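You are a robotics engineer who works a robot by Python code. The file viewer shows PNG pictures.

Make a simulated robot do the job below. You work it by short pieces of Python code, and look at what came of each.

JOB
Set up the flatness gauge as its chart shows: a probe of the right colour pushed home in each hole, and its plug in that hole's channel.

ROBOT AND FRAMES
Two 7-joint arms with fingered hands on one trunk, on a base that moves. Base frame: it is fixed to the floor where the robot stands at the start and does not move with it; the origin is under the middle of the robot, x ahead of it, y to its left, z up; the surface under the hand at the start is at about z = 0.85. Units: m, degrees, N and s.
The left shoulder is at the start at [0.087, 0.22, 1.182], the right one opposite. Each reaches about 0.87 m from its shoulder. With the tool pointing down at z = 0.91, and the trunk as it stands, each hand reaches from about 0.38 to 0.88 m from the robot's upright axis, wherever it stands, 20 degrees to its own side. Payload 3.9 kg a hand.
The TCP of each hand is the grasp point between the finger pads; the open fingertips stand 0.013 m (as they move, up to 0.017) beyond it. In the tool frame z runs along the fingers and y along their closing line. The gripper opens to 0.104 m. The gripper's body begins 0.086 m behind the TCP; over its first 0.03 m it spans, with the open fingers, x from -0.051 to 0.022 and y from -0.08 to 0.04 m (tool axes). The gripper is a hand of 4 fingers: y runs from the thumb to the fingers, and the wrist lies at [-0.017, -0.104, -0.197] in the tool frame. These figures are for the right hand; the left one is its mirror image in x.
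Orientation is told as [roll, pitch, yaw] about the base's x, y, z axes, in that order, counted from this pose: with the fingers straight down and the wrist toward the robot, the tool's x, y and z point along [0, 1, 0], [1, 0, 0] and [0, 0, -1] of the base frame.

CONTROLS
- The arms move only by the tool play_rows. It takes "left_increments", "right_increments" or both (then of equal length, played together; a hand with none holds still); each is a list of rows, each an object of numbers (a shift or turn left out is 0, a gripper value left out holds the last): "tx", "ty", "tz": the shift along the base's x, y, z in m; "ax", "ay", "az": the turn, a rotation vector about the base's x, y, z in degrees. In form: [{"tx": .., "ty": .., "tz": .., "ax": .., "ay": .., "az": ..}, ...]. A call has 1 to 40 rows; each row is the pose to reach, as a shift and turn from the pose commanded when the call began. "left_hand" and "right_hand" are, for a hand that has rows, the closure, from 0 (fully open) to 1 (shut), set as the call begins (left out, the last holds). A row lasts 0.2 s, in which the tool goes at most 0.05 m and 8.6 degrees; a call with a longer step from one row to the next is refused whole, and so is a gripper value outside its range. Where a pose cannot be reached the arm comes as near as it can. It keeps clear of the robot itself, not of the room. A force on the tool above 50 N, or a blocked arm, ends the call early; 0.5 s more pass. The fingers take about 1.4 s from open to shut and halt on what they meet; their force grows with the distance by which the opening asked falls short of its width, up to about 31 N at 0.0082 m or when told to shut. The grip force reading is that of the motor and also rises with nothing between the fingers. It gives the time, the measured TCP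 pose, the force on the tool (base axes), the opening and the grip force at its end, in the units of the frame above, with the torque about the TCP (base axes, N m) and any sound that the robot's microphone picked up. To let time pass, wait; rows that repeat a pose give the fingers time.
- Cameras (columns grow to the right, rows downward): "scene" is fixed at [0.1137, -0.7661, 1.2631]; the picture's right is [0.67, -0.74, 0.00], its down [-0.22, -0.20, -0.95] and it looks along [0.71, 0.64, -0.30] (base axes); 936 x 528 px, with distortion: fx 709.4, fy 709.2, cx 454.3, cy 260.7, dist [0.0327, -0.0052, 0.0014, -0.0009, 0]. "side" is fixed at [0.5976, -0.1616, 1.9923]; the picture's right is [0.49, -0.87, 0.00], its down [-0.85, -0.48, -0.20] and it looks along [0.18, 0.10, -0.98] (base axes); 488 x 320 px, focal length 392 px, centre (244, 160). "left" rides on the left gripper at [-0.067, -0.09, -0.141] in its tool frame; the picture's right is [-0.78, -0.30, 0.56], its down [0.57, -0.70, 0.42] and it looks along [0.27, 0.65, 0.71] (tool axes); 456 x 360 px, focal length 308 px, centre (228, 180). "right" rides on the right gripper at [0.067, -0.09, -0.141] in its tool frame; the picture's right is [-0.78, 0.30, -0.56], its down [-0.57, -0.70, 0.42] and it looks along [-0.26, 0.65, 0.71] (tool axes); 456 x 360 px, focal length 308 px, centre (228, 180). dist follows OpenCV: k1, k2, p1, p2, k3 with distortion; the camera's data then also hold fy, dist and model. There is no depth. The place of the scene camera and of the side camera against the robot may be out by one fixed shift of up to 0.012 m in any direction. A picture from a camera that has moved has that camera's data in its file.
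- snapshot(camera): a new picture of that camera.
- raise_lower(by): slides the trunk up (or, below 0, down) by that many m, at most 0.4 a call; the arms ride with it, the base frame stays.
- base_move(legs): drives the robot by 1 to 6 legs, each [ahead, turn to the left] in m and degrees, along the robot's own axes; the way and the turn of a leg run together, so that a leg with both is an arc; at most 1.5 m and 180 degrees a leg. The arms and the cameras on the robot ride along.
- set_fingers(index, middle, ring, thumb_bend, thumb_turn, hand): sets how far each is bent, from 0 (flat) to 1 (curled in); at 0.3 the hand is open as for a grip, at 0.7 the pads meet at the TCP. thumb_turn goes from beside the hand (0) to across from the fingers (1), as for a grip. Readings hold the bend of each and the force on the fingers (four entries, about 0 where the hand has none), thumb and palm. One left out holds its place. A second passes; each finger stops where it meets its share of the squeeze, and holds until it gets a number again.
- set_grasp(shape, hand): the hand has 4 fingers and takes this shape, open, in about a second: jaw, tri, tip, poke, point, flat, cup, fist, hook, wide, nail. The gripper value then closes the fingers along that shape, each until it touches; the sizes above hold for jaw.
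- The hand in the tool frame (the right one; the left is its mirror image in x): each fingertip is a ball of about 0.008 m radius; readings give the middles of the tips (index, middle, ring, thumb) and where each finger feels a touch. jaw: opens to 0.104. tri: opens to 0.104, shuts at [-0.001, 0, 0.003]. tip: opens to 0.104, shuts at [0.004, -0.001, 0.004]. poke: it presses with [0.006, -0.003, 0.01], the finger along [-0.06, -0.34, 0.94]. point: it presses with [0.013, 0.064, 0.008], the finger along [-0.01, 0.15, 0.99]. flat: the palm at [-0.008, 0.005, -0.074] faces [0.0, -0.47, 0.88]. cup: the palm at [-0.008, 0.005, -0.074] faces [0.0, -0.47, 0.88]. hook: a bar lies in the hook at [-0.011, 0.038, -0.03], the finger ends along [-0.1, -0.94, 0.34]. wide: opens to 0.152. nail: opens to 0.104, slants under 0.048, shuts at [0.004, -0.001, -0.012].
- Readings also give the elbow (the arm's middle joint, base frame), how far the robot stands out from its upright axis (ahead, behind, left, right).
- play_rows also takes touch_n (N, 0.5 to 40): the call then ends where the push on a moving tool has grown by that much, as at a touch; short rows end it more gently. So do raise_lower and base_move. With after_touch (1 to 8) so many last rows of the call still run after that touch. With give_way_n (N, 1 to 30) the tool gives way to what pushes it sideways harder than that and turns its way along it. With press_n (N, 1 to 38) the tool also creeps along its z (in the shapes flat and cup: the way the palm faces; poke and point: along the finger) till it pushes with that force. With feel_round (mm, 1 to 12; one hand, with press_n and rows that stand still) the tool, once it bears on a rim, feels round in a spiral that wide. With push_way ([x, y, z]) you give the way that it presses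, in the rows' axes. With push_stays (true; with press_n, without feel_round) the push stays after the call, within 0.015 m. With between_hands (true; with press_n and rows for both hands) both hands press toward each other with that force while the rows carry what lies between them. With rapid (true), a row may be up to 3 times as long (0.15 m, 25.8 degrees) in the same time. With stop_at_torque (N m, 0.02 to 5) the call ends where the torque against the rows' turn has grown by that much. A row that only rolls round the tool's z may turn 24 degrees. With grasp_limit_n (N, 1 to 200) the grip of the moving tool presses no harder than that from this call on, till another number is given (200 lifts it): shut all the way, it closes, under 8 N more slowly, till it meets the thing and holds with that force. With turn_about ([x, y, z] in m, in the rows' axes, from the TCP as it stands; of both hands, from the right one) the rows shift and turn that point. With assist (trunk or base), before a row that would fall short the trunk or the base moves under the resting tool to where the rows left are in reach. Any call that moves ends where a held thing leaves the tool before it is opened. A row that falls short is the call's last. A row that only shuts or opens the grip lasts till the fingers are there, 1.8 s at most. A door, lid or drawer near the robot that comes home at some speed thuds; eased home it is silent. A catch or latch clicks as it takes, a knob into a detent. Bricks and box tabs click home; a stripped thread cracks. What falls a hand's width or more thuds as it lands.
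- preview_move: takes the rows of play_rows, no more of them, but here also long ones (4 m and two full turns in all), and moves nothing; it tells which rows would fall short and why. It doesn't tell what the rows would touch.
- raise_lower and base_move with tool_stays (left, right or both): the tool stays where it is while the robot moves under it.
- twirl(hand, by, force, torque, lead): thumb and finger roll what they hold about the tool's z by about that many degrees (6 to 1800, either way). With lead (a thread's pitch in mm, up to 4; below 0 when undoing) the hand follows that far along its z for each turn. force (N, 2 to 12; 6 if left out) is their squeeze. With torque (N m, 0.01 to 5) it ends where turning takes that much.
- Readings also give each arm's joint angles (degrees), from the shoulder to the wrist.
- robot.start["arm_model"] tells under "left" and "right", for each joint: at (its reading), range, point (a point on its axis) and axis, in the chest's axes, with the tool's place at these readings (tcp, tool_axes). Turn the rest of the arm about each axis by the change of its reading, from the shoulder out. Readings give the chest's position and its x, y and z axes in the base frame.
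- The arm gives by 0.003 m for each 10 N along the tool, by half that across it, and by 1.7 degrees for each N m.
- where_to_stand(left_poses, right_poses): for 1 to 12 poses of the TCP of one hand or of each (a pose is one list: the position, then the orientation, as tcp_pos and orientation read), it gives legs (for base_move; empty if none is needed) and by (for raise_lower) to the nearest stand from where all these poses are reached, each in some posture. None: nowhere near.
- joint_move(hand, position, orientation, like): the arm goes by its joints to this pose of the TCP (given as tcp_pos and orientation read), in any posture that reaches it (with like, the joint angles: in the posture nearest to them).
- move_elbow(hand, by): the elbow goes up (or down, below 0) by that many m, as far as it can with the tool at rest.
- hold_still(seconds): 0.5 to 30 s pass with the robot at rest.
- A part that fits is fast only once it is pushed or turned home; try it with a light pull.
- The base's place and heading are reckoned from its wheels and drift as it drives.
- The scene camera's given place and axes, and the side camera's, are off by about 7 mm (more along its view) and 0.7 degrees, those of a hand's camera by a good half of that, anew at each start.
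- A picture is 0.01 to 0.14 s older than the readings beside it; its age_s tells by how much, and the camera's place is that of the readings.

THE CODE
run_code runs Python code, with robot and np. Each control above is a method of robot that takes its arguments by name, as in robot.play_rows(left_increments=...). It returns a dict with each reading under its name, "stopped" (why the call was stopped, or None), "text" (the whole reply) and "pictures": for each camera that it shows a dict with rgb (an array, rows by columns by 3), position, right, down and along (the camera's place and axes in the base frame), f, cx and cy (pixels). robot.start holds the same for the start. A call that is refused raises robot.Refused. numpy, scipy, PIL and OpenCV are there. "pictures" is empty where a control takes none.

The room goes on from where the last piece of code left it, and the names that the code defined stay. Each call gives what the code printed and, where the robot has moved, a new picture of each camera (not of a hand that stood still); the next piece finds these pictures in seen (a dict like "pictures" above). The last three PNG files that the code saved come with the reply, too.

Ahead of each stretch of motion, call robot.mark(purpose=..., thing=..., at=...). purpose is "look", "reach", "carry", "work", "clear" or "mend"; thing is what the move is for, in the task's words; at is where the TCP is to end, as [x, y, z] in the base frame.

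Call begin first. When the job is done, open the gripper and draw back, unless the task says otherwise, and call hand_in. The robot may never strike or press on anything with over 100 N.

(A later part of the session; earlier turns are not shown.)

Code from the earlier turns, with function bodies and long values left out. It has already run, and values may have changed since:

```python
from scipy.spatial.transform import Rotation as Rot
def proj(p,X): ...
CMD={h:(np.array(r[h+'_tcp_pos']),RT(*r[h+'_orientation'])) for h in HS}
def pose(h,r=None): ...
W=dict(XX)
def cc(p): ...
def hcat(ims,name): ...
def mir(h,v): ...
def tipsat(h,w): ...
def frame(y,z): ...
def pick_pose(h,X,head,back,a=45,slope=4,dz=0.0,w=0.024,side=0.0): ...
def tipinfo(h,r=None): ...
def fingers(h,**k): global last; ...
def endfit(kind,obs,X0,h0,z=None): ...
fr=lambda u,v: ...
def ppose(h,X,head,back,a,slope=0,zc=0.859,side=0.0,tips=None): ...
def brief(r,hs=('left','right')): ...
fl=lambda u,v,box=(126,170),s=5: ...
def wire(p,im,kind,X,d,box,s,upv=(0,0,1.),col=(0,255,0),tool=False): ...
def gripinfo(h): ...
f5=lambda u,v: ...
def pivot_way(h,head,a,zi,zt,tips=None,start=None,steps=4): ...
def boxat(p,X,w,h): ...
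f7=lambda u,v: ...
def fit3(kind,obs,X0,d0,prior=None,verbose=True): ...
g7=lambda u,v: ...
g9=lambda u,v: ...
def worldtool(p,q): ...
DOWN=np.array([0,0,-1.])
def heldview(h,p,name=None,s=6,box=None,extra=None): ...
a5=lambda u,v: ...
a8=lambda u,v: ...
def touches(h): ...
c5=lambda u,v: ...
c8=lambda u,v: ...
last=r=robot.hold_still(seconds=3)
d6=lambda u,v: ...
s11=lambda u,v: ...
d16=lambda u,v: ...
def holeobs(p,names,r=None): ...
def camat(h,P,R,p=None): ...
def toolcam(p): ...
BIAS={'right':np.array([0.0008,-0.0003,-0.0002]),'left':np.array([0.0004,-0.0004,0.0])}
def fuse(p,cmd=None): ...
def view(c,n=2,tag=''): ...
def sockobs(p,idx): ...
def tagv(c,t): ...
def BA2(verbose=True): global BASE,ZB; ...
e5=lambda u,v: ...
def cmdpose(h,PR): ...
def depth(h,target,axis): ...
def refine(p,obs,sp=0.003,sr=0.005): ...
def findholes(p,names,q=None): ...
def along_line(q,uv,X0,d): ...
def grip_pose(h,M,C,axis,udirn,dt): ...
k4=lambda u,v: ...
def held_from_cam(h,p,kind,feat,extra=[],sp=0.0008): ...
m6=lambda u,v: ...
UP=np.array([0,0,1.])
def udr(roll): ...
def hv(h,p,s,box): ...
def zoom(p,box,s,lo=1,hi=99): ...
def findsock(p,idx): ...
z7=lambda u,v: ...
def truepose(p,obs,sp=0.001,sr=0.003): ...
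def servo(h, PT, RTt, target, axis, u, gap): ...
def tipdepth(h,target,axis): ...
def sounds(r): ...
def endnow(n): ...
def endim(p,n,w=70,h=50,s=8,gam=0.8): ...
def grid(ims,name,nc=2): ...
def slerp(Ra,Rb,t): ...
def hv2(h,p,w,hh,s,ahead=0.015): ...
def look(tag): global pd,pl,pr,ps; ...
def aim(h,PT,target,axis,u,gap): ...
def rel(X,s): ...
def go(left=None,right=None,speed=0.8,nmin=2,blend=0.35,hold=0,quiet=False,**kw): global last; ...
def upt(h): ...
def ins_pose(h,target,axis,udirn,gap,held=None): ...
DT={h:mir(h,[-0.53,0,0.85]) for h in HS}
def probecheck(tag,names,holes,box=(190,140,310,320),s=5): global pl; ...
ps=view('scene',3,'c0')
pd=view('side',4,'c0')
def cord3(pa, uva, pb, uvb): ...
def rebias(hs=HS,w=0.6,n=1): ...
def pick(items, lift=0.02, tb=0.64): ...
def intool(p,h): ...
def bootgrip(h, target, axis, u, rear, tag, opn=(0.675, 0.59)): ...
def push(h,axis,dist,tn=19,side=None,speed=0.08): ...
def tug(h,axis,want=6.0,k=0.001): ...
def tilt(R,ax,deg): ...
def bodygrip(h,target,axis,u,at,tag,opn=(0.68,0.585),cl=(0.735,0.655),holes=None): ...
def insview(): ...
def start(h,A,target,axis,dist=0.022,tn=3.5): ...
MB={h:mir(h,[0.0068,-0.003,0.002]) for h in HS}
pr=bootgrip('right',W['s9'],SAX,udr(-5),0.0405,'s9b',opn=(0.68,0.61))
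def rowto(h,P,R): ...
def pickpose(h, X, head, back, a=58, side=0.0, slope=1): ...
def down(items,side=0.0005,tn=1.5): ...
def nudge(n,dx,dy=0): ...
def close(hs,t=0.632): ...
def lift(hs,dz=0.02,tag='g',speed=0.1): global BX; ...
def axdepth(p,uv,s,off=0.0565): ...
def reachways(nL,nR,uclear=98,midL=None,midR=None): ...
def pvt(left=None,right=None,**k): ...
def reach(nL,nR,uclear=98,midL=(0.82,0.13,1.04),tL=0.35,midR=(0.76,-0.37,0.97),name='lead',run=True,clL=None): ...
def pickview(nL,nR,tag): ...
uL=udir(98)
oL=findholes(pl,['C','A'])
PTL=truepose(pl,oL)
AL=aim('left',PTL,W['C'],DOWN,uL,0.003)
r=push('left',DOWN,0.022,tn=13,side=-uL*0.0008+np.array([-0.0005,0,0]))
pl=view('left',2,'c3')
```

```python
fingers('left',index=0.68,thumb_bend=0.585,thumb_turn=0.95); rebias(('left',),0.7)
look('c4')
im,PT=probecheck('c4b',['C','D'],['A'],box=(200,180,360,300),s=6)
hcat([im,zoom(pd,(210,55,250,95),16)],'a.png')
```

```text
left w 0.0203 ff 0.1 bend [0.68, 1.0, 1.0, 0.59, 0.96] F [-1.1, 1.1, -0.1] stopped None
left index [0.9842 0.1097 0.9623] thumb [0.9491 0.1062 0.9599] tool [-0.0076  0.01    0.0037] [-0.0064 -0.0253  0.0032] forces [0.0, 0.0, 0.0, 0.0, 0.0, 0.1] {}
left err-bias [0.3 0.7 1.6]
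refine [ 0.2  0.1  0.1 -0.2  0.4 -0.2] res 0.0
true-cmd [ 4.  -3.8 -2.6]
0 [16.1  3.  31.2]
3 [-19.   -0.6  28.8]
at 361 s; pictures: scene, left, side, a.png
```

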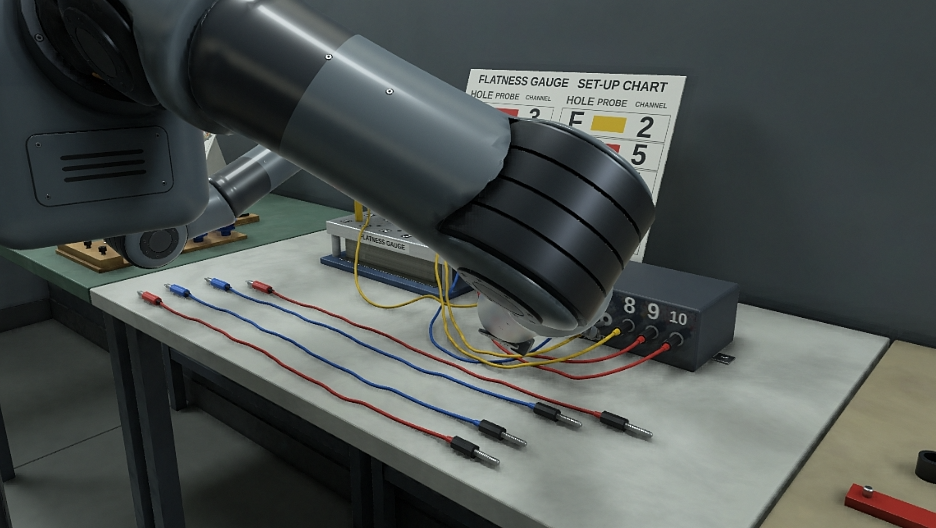

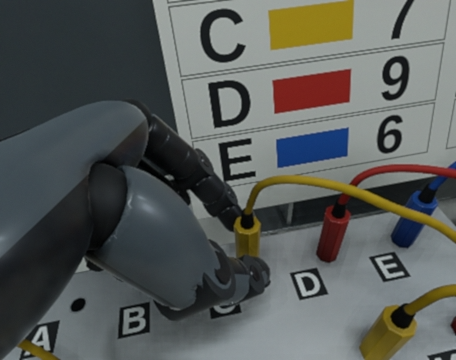

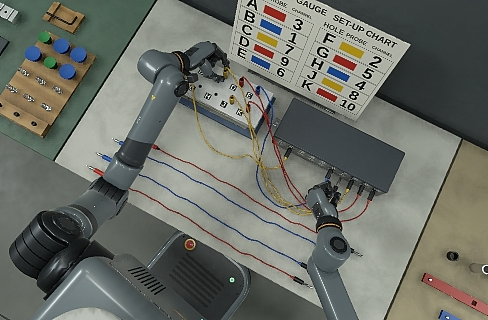

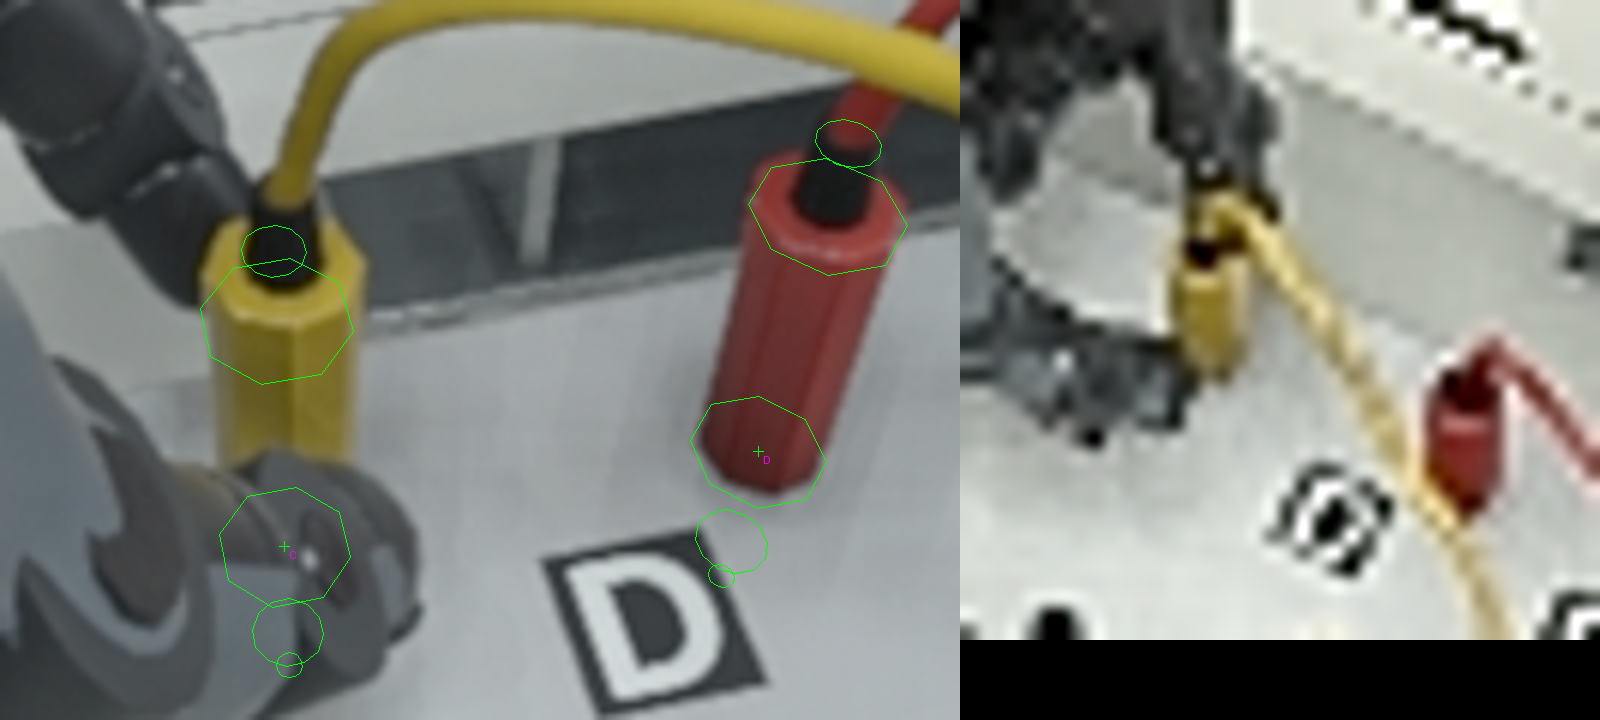

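```python
def bodygrip2(h,target,axis,u,at,PT,tag,cl=(0.735,0.655),shift=np.zeros(3)):
    BIAS[h]=0.3*BIAS[h]+0.7*(PT[0]-CMD[h][0])
    Pb,Rb=grip_pose(h,mir(h,[0.0072,-0.0055,0.003]),target-axis*at+shift,axis,u,DT[h])
    print('move',np.round(1000*(Pb-CMD[h][0]),1),np.round(np.degrees(Rot.from_matrix(Rb@CMD[h][1].T).as_rotvec()),1))
    go(**{h:[(Pb,Rb)]},speed=0.3,quiet=True)
    r=fingers(h,index=cl[0],thumb_bend=cl[1]); gripinfo(h)
    p=view(h,2,tag); P,R=p['pose']; uu=np.array(u,float); sd=np.cross(uu,axis)
    for i in (0,3):
        e=P+R@np.array(r[h+'_fingertips'][i])-target; print(i,'along,side,up',np.round(1000*np.array([e@axis,e@sd,e@uu]),1))
    return p
robot.mark(purpose='work',thing='yellow probe into hole C',at=[float(x) for x in CMD['left'][0]])
p=bodygrip2('left',W['C'],DOWN,uL,0.036,PT,'c5',shift=np.array([0,-0.0005,0])); zoom(p,(200,190,300,310),7).save('a.png')
```

```text
move [-0.6 -2.3  4.9] [-0.   3.4 -0.1]
left w 0.0097 ff 14.6 bend [0.71, 1.0, 1.0, 0.65, 0.97] F [-1.4, -0.8, -0.2] stopped None
left index [0.9787 0.1061 0.9666] thumb [0.956  0.1032 0.9636] tool [-0.0075  0.0057  0.0013] [-0.0057 -0.0172  0.0037] forces [14.0, 0.0, 0.1, 0.0, 15.5, 0.1] {'left_touch': [[-0.0072, 0.0014, 0.002], None, None, [-0.006, -0.012, 0.004]]}
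left pinch centre [-0.0066 -0.0057  0.0025] line [-0.0779  0.9915 -0.1039] contacts [([0.3, -4.3, 0.7], 3), ([-0.3, 5.2, 0.3], 9)]
0 along,side,up [-37.1 -11.   -0.5]
3 along,side,up [-34.   11.9  -0.2]
at 364 s; pictures: scene, left, side, a.png
```

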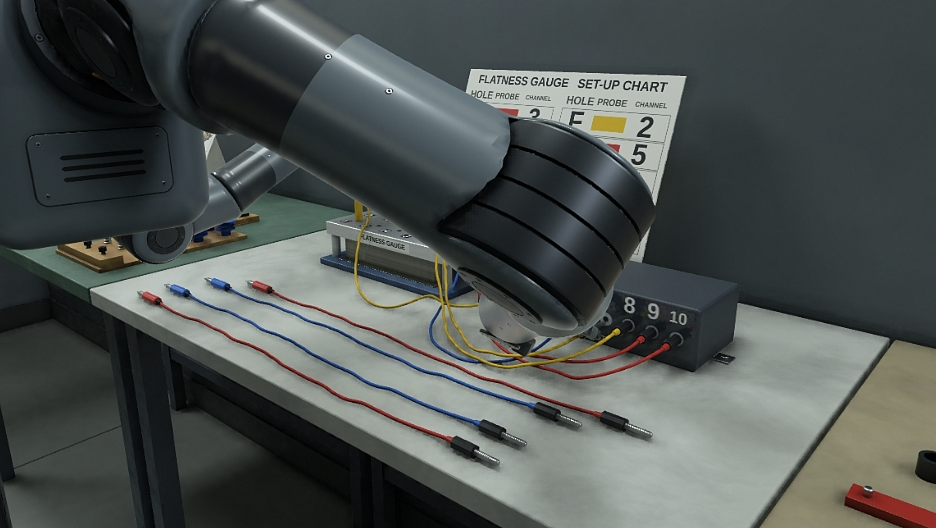

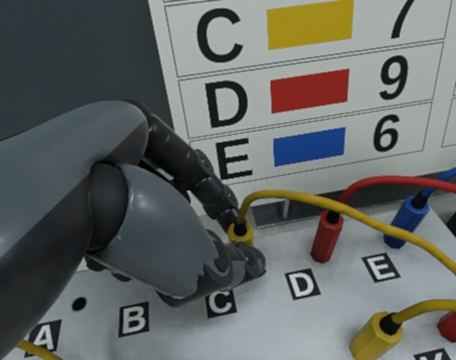

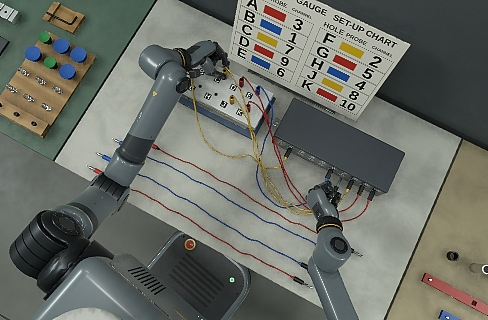

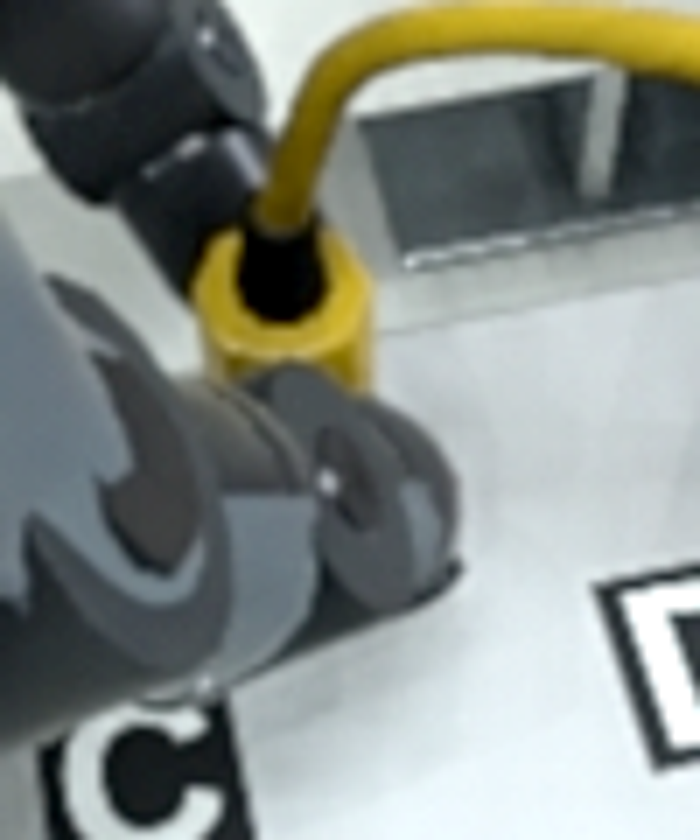

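```python
r=push('left',DOWN,0.022,tn=13)
snapL='snap' in r['text']
if snapL: r=tug('left',DOWN,want=5.5)
pl=view('left',2,'c6'); zoom(pl,(200,190,300,310),6).save('a.png')
```

```text
t 365.9 stopped: stopped in row 7 (left hand): the force on the tool changed by as much as was asked; the commanded pose now lies on the row's line, as far along as the tool got
left tcp [0.9713, 0.1137, 0.9573] [-32.7, -0.6, 7.8] F [0.6, 0.7, 2.7] T [-0.03, -0.01, 0.01] w 0.0104 ff 6.3 q [14, 14, 10, 101, 28, -71, 27]
  | heard: snap
[7.1, 0.0, 0.0, 0.0, 6.1, 0.1] cmd [-1.1 -0.6 -7.4] moved [-0.8  1.4 -6.4]
left pinch centre [-0.0069 -0.006   0.0034] line [-0.0157  0.9986 -0.0511] contacts [([-0.4, -4.3, -0.8], 15), ([-0.6, 6.6, -0.6], 5)]
t 367.9 stopped: None
left tcp [0.972, 0.1132, 0.9625] [-32.3, -0.2, 7.7] F [0.7, 0.6, -0.7] T [0.06, 0.0, 0.01] w 0.0093 ff 13.1 q [15, 14, 10, 102, 28, -72, 28]
mean [-0.1, -0.21, -1.08] [13.2, 0.1, 0.1, 0.0, 13.5, 0.0] cmd [0.4 0.4 8.2] moved [ 0.7 -0.5  5.2]
left pinch centre [-0.0069 -0.007   0.0026] line [-0.0212  0.9922 -0.123 ] contacts [([0.2, -3.4, 0.6], 4), ([-0.2, 5.8, 0.1], 8)]
at 368 s; pictures: scene, side, a.png
```

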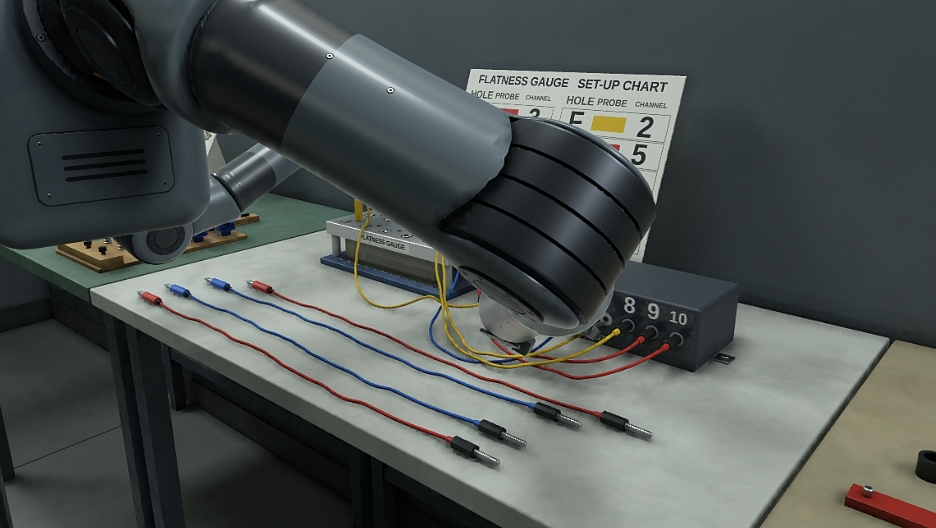

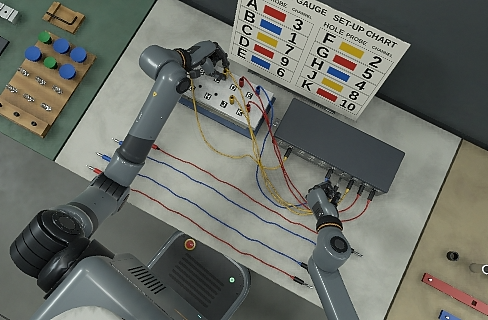

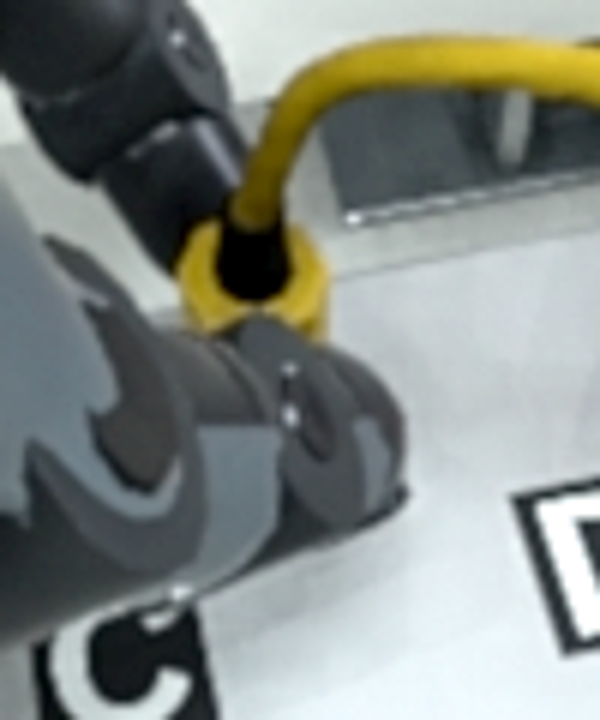

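```python
r=tug('left',DOWN,want=5.0,k=0.0008)
mf=r.get('left_mean force'); print(mf)
if mf[2]<-2.5:
    robot.mark(purpose='clear',thing='yellow probe in hole C',at=[float(x) for x in CMD['left'][0]])
    fingers('left',index=0.68,thumb_bend=0.58,thumb_turn=0.945); rebias(w=0.7)
im,PT=probecheck('c7',['C','D'],['A'],box=(200,180,360,300),s=5)
look('c8')
grid([im,zoom(pr,(185,215,240,275),9),zoom(ps,(575,295,625,345),11),zoom(pd,(320,165,360,205),14)],'a.png',2)
```

```text
t 369.0 stopped: None
left tcp [0.9727, 0.1141, 0.9684] [-32.5, -0.4, 7.9] F [-0.2, -0.1, -1.8] T [-0.02, 0.0, 0.0] w 0.0092 ff 14.2 q [15, 14, 10, 102, 28, -73, 28]
mean [-0.44, -0.31, -1.64] [14.0, 0.1, 0.0, 0.0, 14.0, 0.0] cmd [0.4 0.4 3.4] moved [0.7 0.9 5.9]
left pinch centre [-0.0074 -0.0072  0.0024] line [ 0.0167  0.9944 -0.1045] contacts [([-1.3, -3.4, 0.6], 20), ([0.3, 6.3, 0.2], 8)]
[-0.44, -0.31, -1.64]
refine [-0.1  0.3 -0.2 -0.6 -0.3 -0.1] res 0.0
true-cmd [ 3.8 -3.6 -2.3]
0 [ 9.5  2.  42. ]
3 [-13.8  -2.9  40. ]
at 369 s; pictures: scene, left, side, a.png
```

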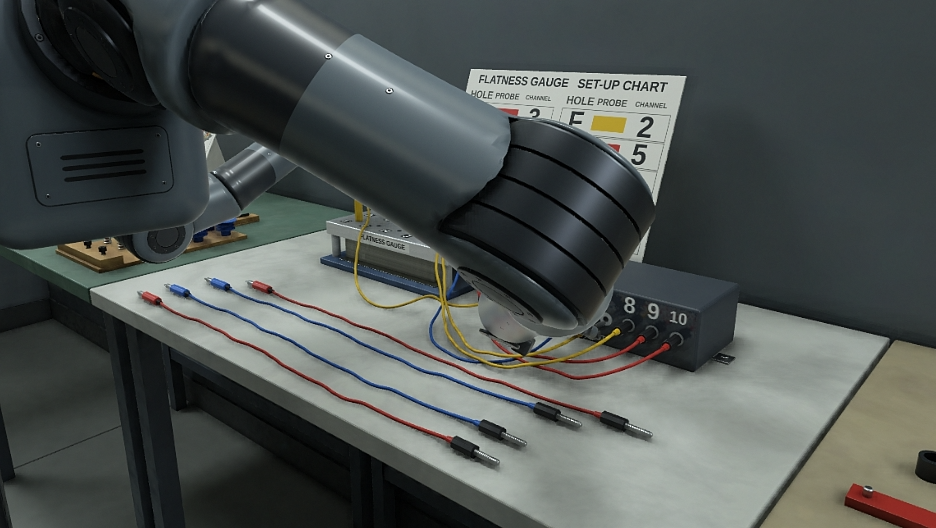

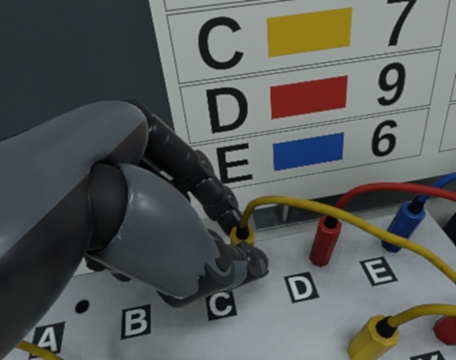

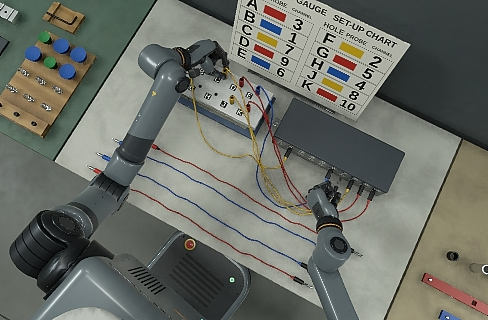

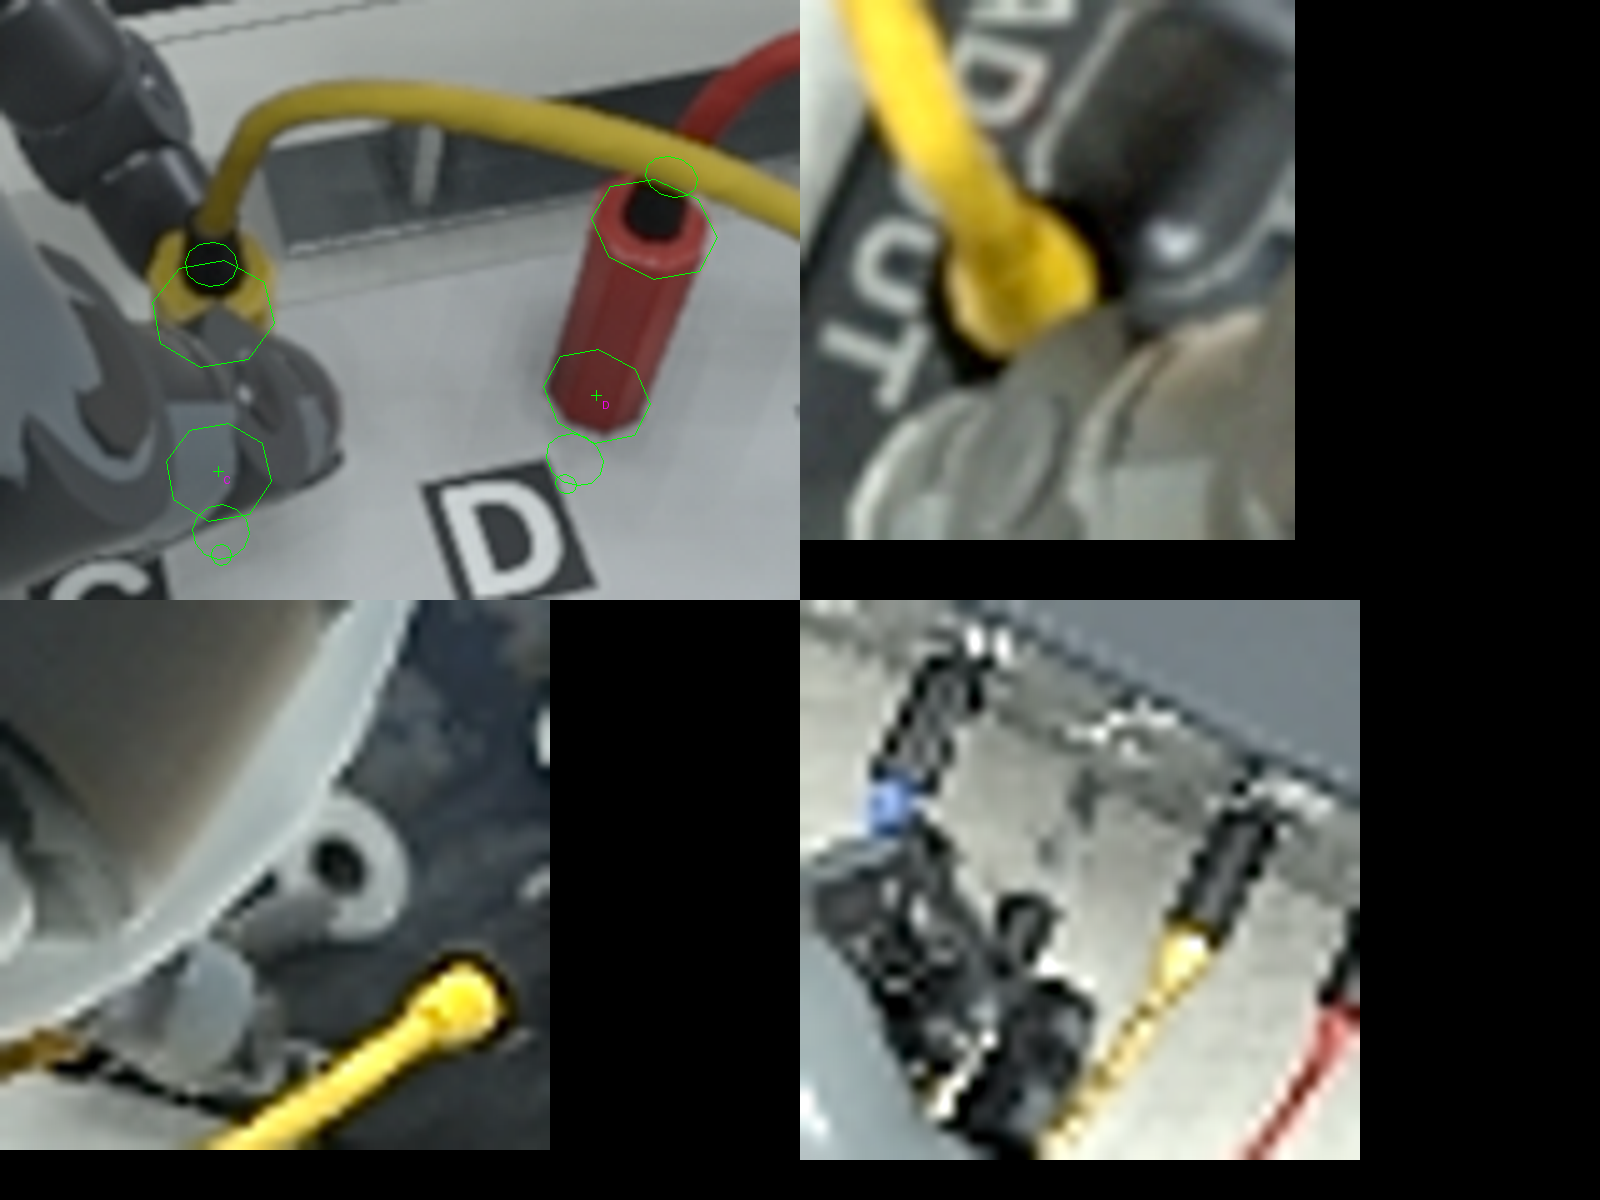

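```python
rebias(('left',),0.5)
P0,R0=CMD['left']
robot.mark(purpose='mend',thing='yellow probe in hole C',at=[float(x) for x in P0+UP*0.026])
r=go(left=[(P0+UP*0.026,R0)],speed=0.2); gripinfo('left'); rebias(('left',),0.5)
look('c9'); hcat([zoom(pl,(215,200,275,310),8),zoom(pd,(210,50,250,95),16)],'a.png')
```

```text
left err-bias [ 0.3  0.4 -0.5]
t 370.7 stopped: None
left tcp [0.9726, 0.1132, 0.9913] [-32.4, -0.2, 7.7] F [0.3, -0.1, 0.0] T [0.03, -0.02, 0.01] w 0.0092 ff 14.0 q [17, 15, 10, 104, 29, -76, 30]
  | heard: pop
left pinch centre [-0.0074 -0.0072  0.0024] line [ 0.0167  0.9944 -0.1045] contacts [([-1.2, -3.9, 1.1], 18), ([0.6, 5.5, 0.1], 9)]
left err-bias [ 0.1 -0.7 -3.4]
at 371 s; pictures: scene, left, side, a.png
```

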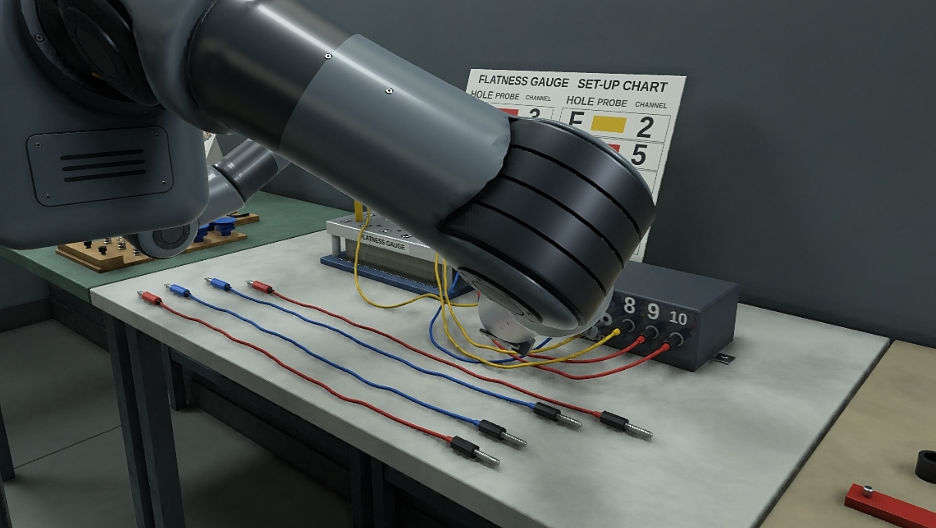

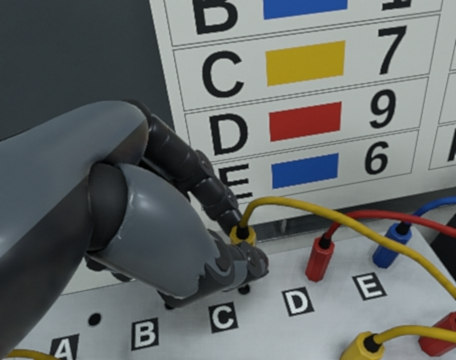

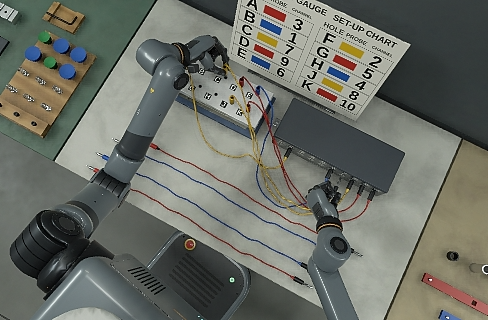

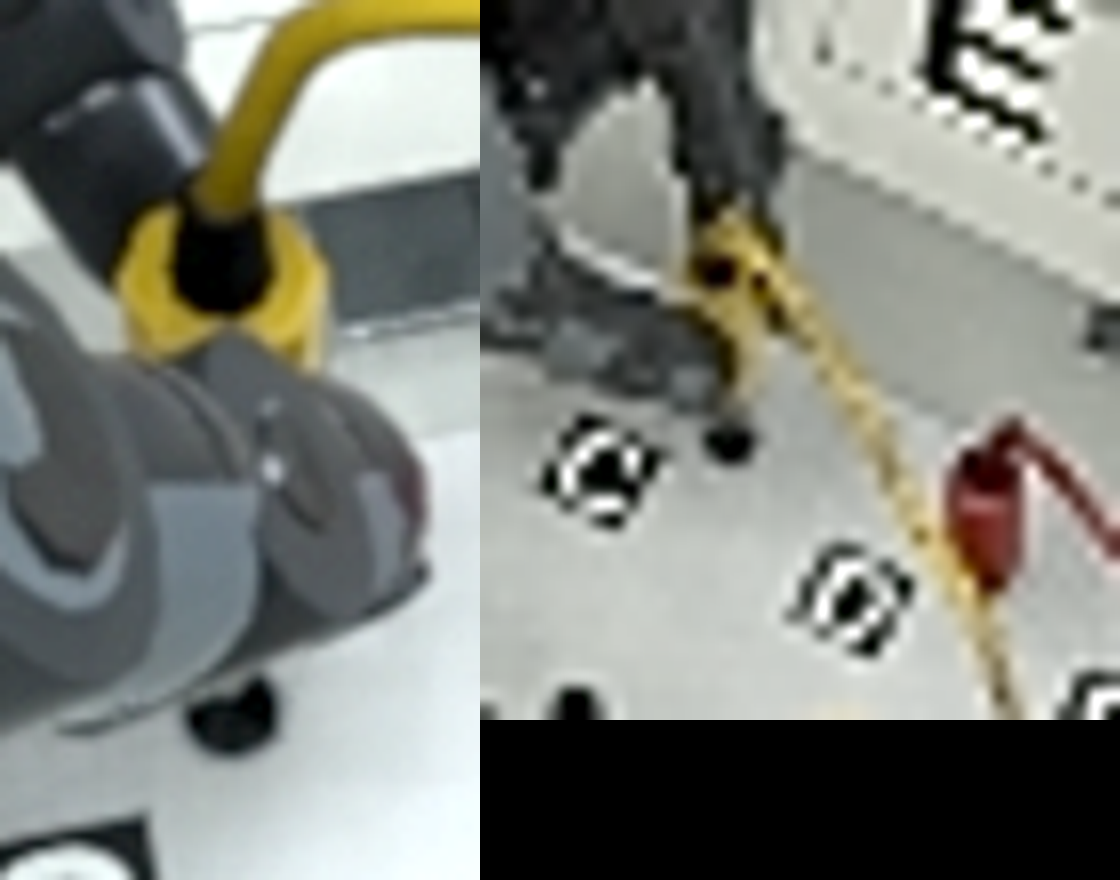

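```python
P0,R0=CMD['left']; Ph=pose('left')[0]
robot.mark(purpose='work',thing='yellow probe into hole C',at=[float(x) for x in P0+DOWN*0.03])
r=go(left=[(P0+DOWN*0.044,R0)],speed=0.085,touch_n=14,hold=1)
print('cmd',np.round(1000*(CMD['left'][0]-P0),1),'moved',np.round(1000*(pose('left')[0]-Ph),1),r['left_finger forces']); gripinfo('left')
im,PT=probecheck('c10',['C','D'],['A'],box=(200,180,360,300),s=6); im.save('a.png')
```

```text
t 373.8 stopped: None
left tcp [0.972, 0.1224, 0.9487] [-32.4, -0.2, 7.9] F [-1.5, 8.2, 2.6] T [-0.04, -0.01, -0.13] w 0.0056 ff 8.4 q [14, 14, 10, 100, 29, -70, 27]
cmd [  0.   0. -44.] moved [ -0.6   9.2 -42.6] [6.5, 0.0, 0.0, 0.0, 8.8, 0.0]
left pinch centre [-0.0092 -0.0091  0.0014] line [ 0.1885  0.9665 -0.174 ] contacts [([-3.4, -1.5, 6.6], 65), ([-1.3, 6.4, 1.0], 29)]
refine [-1.   0.4 -0.6 -1.  -2.1  0.3] res 0.1
true-cmd [ 2.9  3.1 -4.8]
0 [ 4.8  9.  22.8]
3 [-14.3   1.1  21.8]
at 374 s; pictures: scene, left, side, a.png
```

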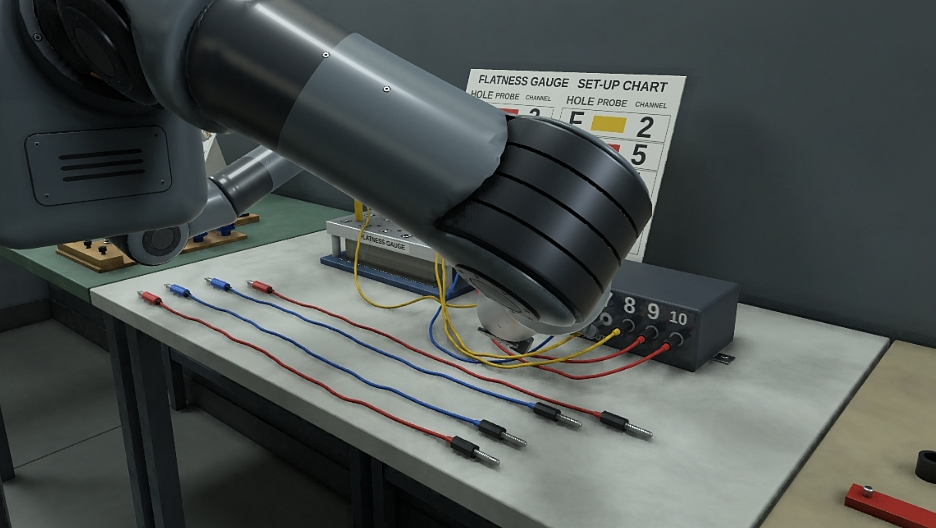

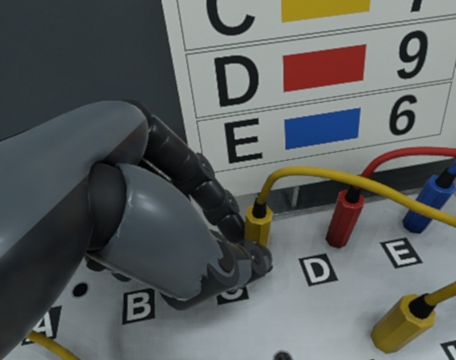

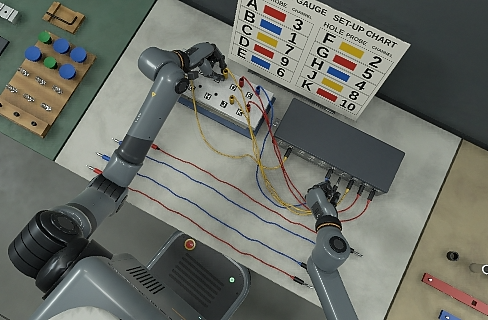

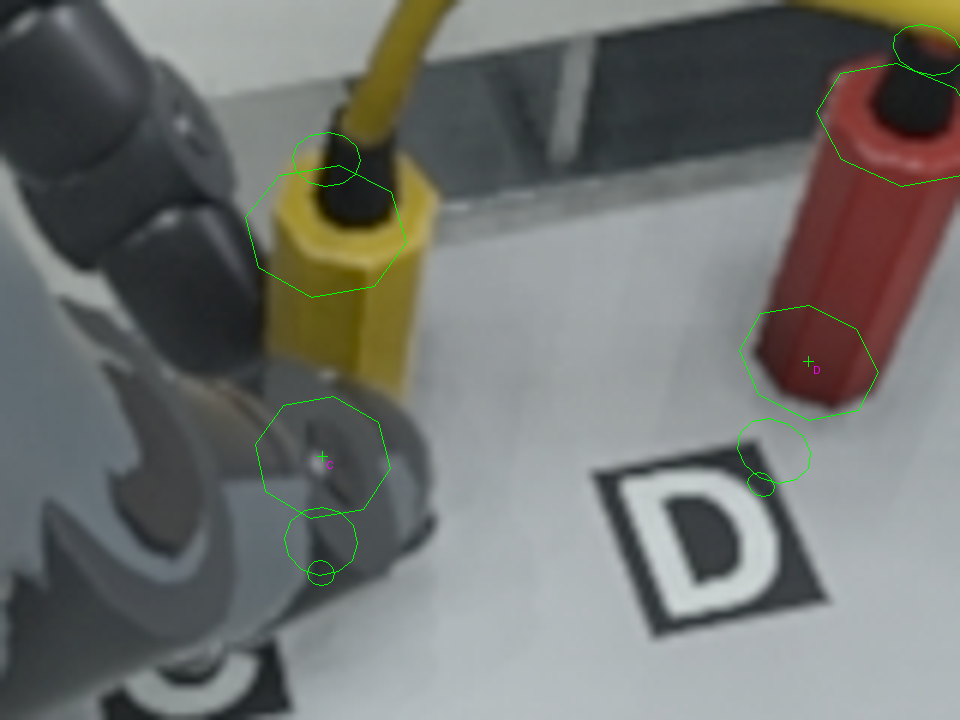

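```python
robot.mark(purpose='mend',thing='yellow probe in hole C',at=[float(x) for x in CMD['left'][0]+UP*0.028])
fingers('left',index=0.675,thumb_bend=0.58,thumb_turn=0.95); rebias(('left',),0.7)
im,PT=probecheck('c11',['C','D'],['A'],box=(200,180,360,300),s=6); im.save('a.png')
```

```text
left w 0.024 ff 0.1 bend [0.66, 1.0, 1.0, 0.59, 0.96] F [0.4, -1.0, -0.3] stopped None
left index [0.9844 0.1085 0.9486] thumb [0.9452 0.1041 0.9484] tool [-0.0083  0.0121  0.0034] [-0.0075 -0.0273  0.0029] forces [0.0, 0.1, 0.1, 0.1, 0.1, 0.0] {}
left err-bias [-1.4  2.  -2. ]
refine [ 1.1  0.5  0.4 -0.6  2.  -1. ] res 0.2
true-cmd [ 2.6 -3.8 -6.8]
0 [16.   0.7 18.2]
3 [-23.2  -3.7  18.1]
at 375 s; pictures: scene, left, side, a.png
```

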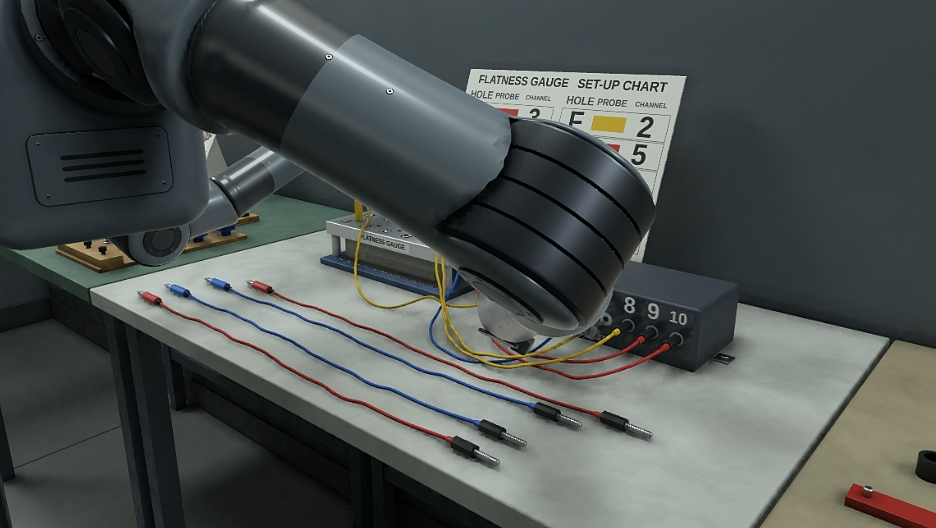

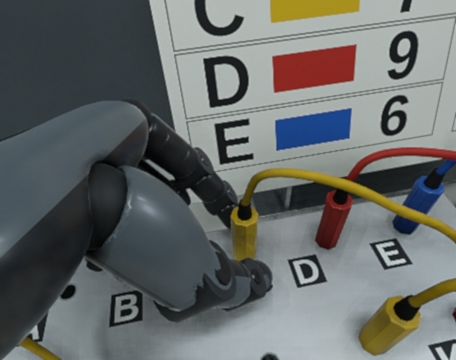

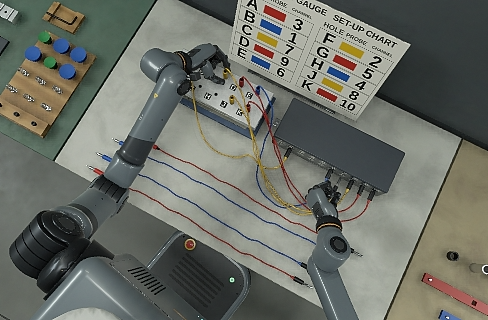

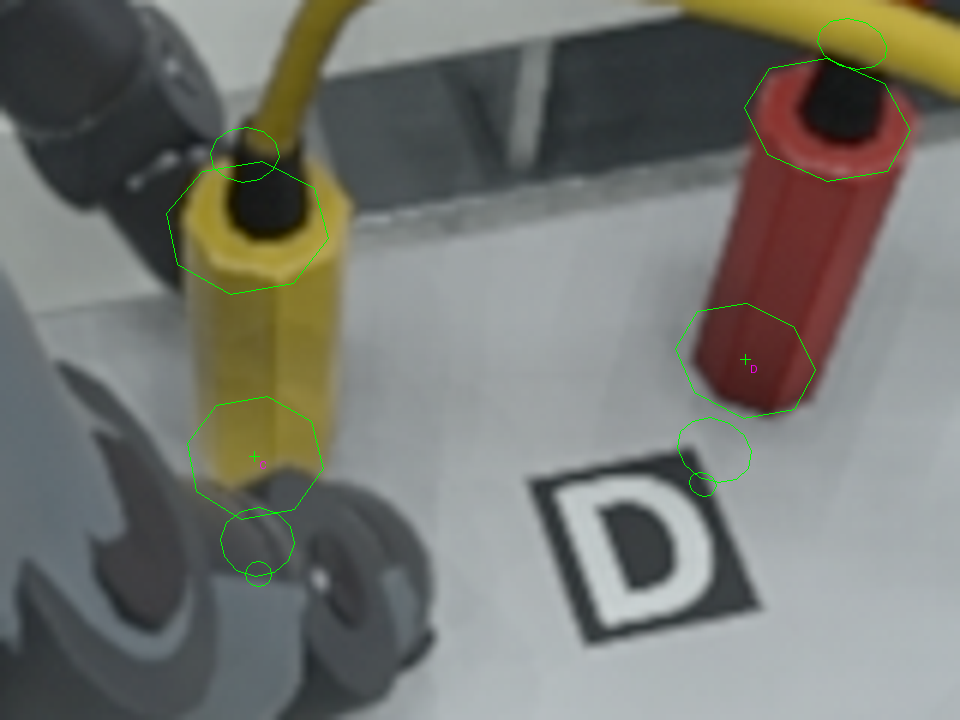

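```python
def bootgrip2(h,target,axis,u,rear,tag,PT=None,shift=np.zeros(3)):
    if PT is not None: BIAS[h]=0.3*BIAS[h]+0.7*(PT[0]-CMD[h][0])
    Pb,Rb=grip_pose(h,MB[h],target-axis*(rear+0.008)+shift,axis,u,DT[h])
    print('move',np.round(1000*(Pb-CMD[h][0]),1),np.round(np.degrees(Rot.from_matrix(Rb@CMD[h][1].T).as_rotvec()),1))
    go(**{h:[(Pb,Rb)]},speed=0.4,quiet=True); rebias((h,),0.3)
    r=fingers(h,index=0.73,thumb_bend=0.69); gripinfo(h)
    p=view(h,2,tag); P,R=p['pose']; uu=np.array(u,float); sd=np.cross(uu,axis)
    for i in (0,3):
        e=P+R@np.array(r[h+'_fingertips'][i])-target; print(i,'along,side,up',np.round(1000*np.array([e@axis,e@sd,e@uu]),1))
    return p
BIAS['left'][2]+=0.002
p=bootgrip2('left',W['C'],DOWN,uL,0.0415,'c12',shift=np.array([0,-0.0008,0]))
im,PT=probecheck('c12',['C','D'],['A'],box=(190,180,350,300),s=6); im.save('a.png')
```

```text
move [-1.3 -2.9 28. ] [ 0. -0.  0.]
left err-bias [-0.  -0.9 -1.5]
left w 0.0045 ff 13.4 bend [0.71, 1.0, 1.0, 0.7, 0.98] F [-2.4, -1.0, 4.4] stopped None
left index [0.9752 0.1052 0.9804] thumb [0.957  0.1018 0.9768] tool [-0.0072  0.0056  0.0018] [-0.0061 -0.0129  0.0052] forces [12.6, 0.1, 0.0, 0.0, 14.8, 0.0] {'left_touch': [[-0.0054, 0.0021, 0.0029], None, None, [-0.0045, -0.0091, 0.0066]]}
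left pinch centre [-0.0066 -0.0037  0.0035] line [-0.0584  0.9819 -0.1804] contacts [([1.8, -3.5, 1.1], 24), ([1.6, 3.8, 1.4], 39)]
0 along,side,up [-49.9  -7.   -1.7]
3 along,side,up [-46.4  11.4  -2.5]
refine [ 0.2 -0.   0.1  0.1  0.4 -0.1] res 0.0
true-cmd [ 1.8 -3.4 -3.9]
0 [ 7.2 -0.9 49.8]
3 [-10.9  -4.3  46.3]
at 377 s; pictures: scene, left, side, a.png
```

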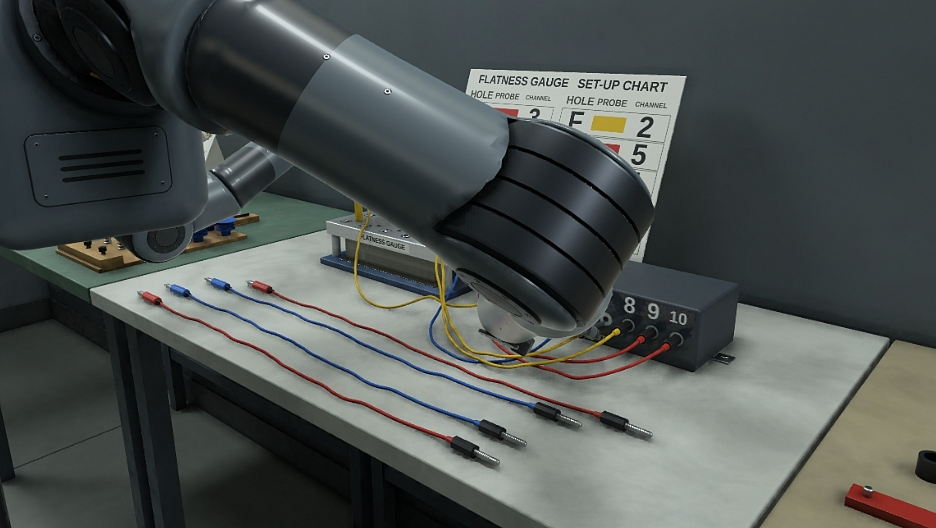

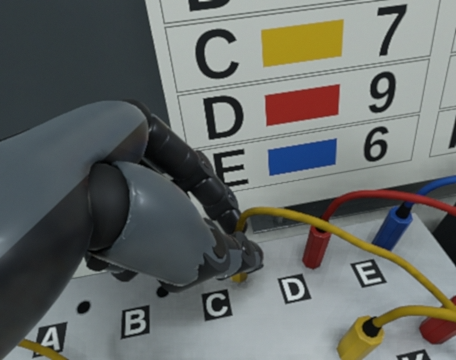

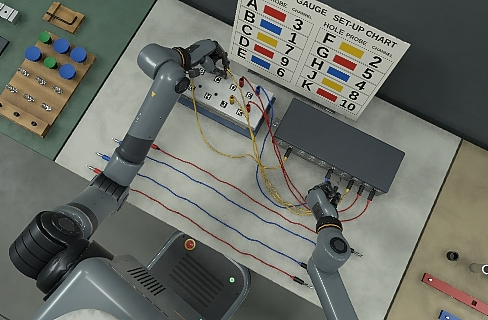

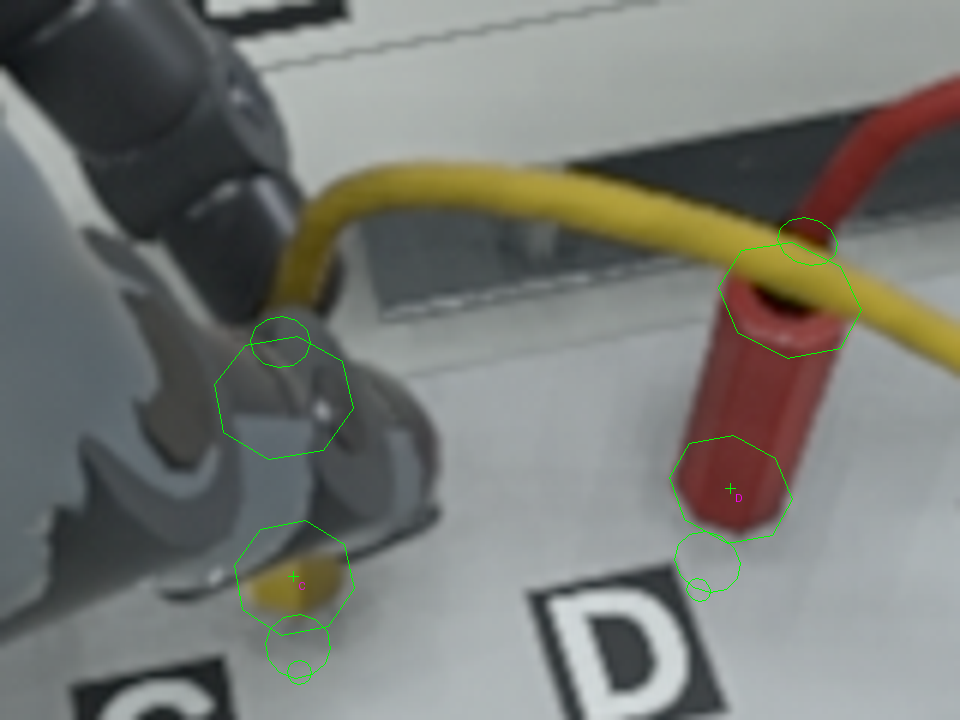

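```python
robot.mark(purpose='work',thing='yellow probe into hole C',at=[float(x) for x in CMD['left'][0]+DOWN*0.005])
r=push('left',DOWN,0.014,tn=13,side=np.array([-0.0008,0.0,0]),speed=0.06)
im,PT=probecheck('c13',['C','D'],['A'],box=(190,180,350,300),s=6); im.save('a.png')
```

```text
t 379.3 stopped: None
left tcp [0.9715, 0.1093, 0.9701] [-32.8, -0.8, 7.8] F [2.7, -2.4, 14.3] T [-0.06, 0.11, 0.08] w 0.0059 ff 15.7 q [15, 14, 10, 102, 28, -72, 28]
  | heard: snap
[16.9, 0.1, 0.0, 0.0, 13.6, 0.1] cmd [ -0.8   0.  -14. ] moved [ 2.8 -2.1 -7.9]
left pinch centre [-0.0045 -0.0076  0.0021] line [-0.1874  0.9569 -0.222 ] contacts [([2.0, -3.4, 1.7], 21), ([-0.1, 5.3, -1.7], 11)]
refine [-0.1 -0.9  0.3  1.9  0.   0.9] res 0.1
true-cmd [ 5.5 -4.5  1.1]
0 [ 6.4 -0.8 42.1]
3 [-12.8  -2.7  36.1]
at 379 s; pictures: scene, left, side, a.png
```

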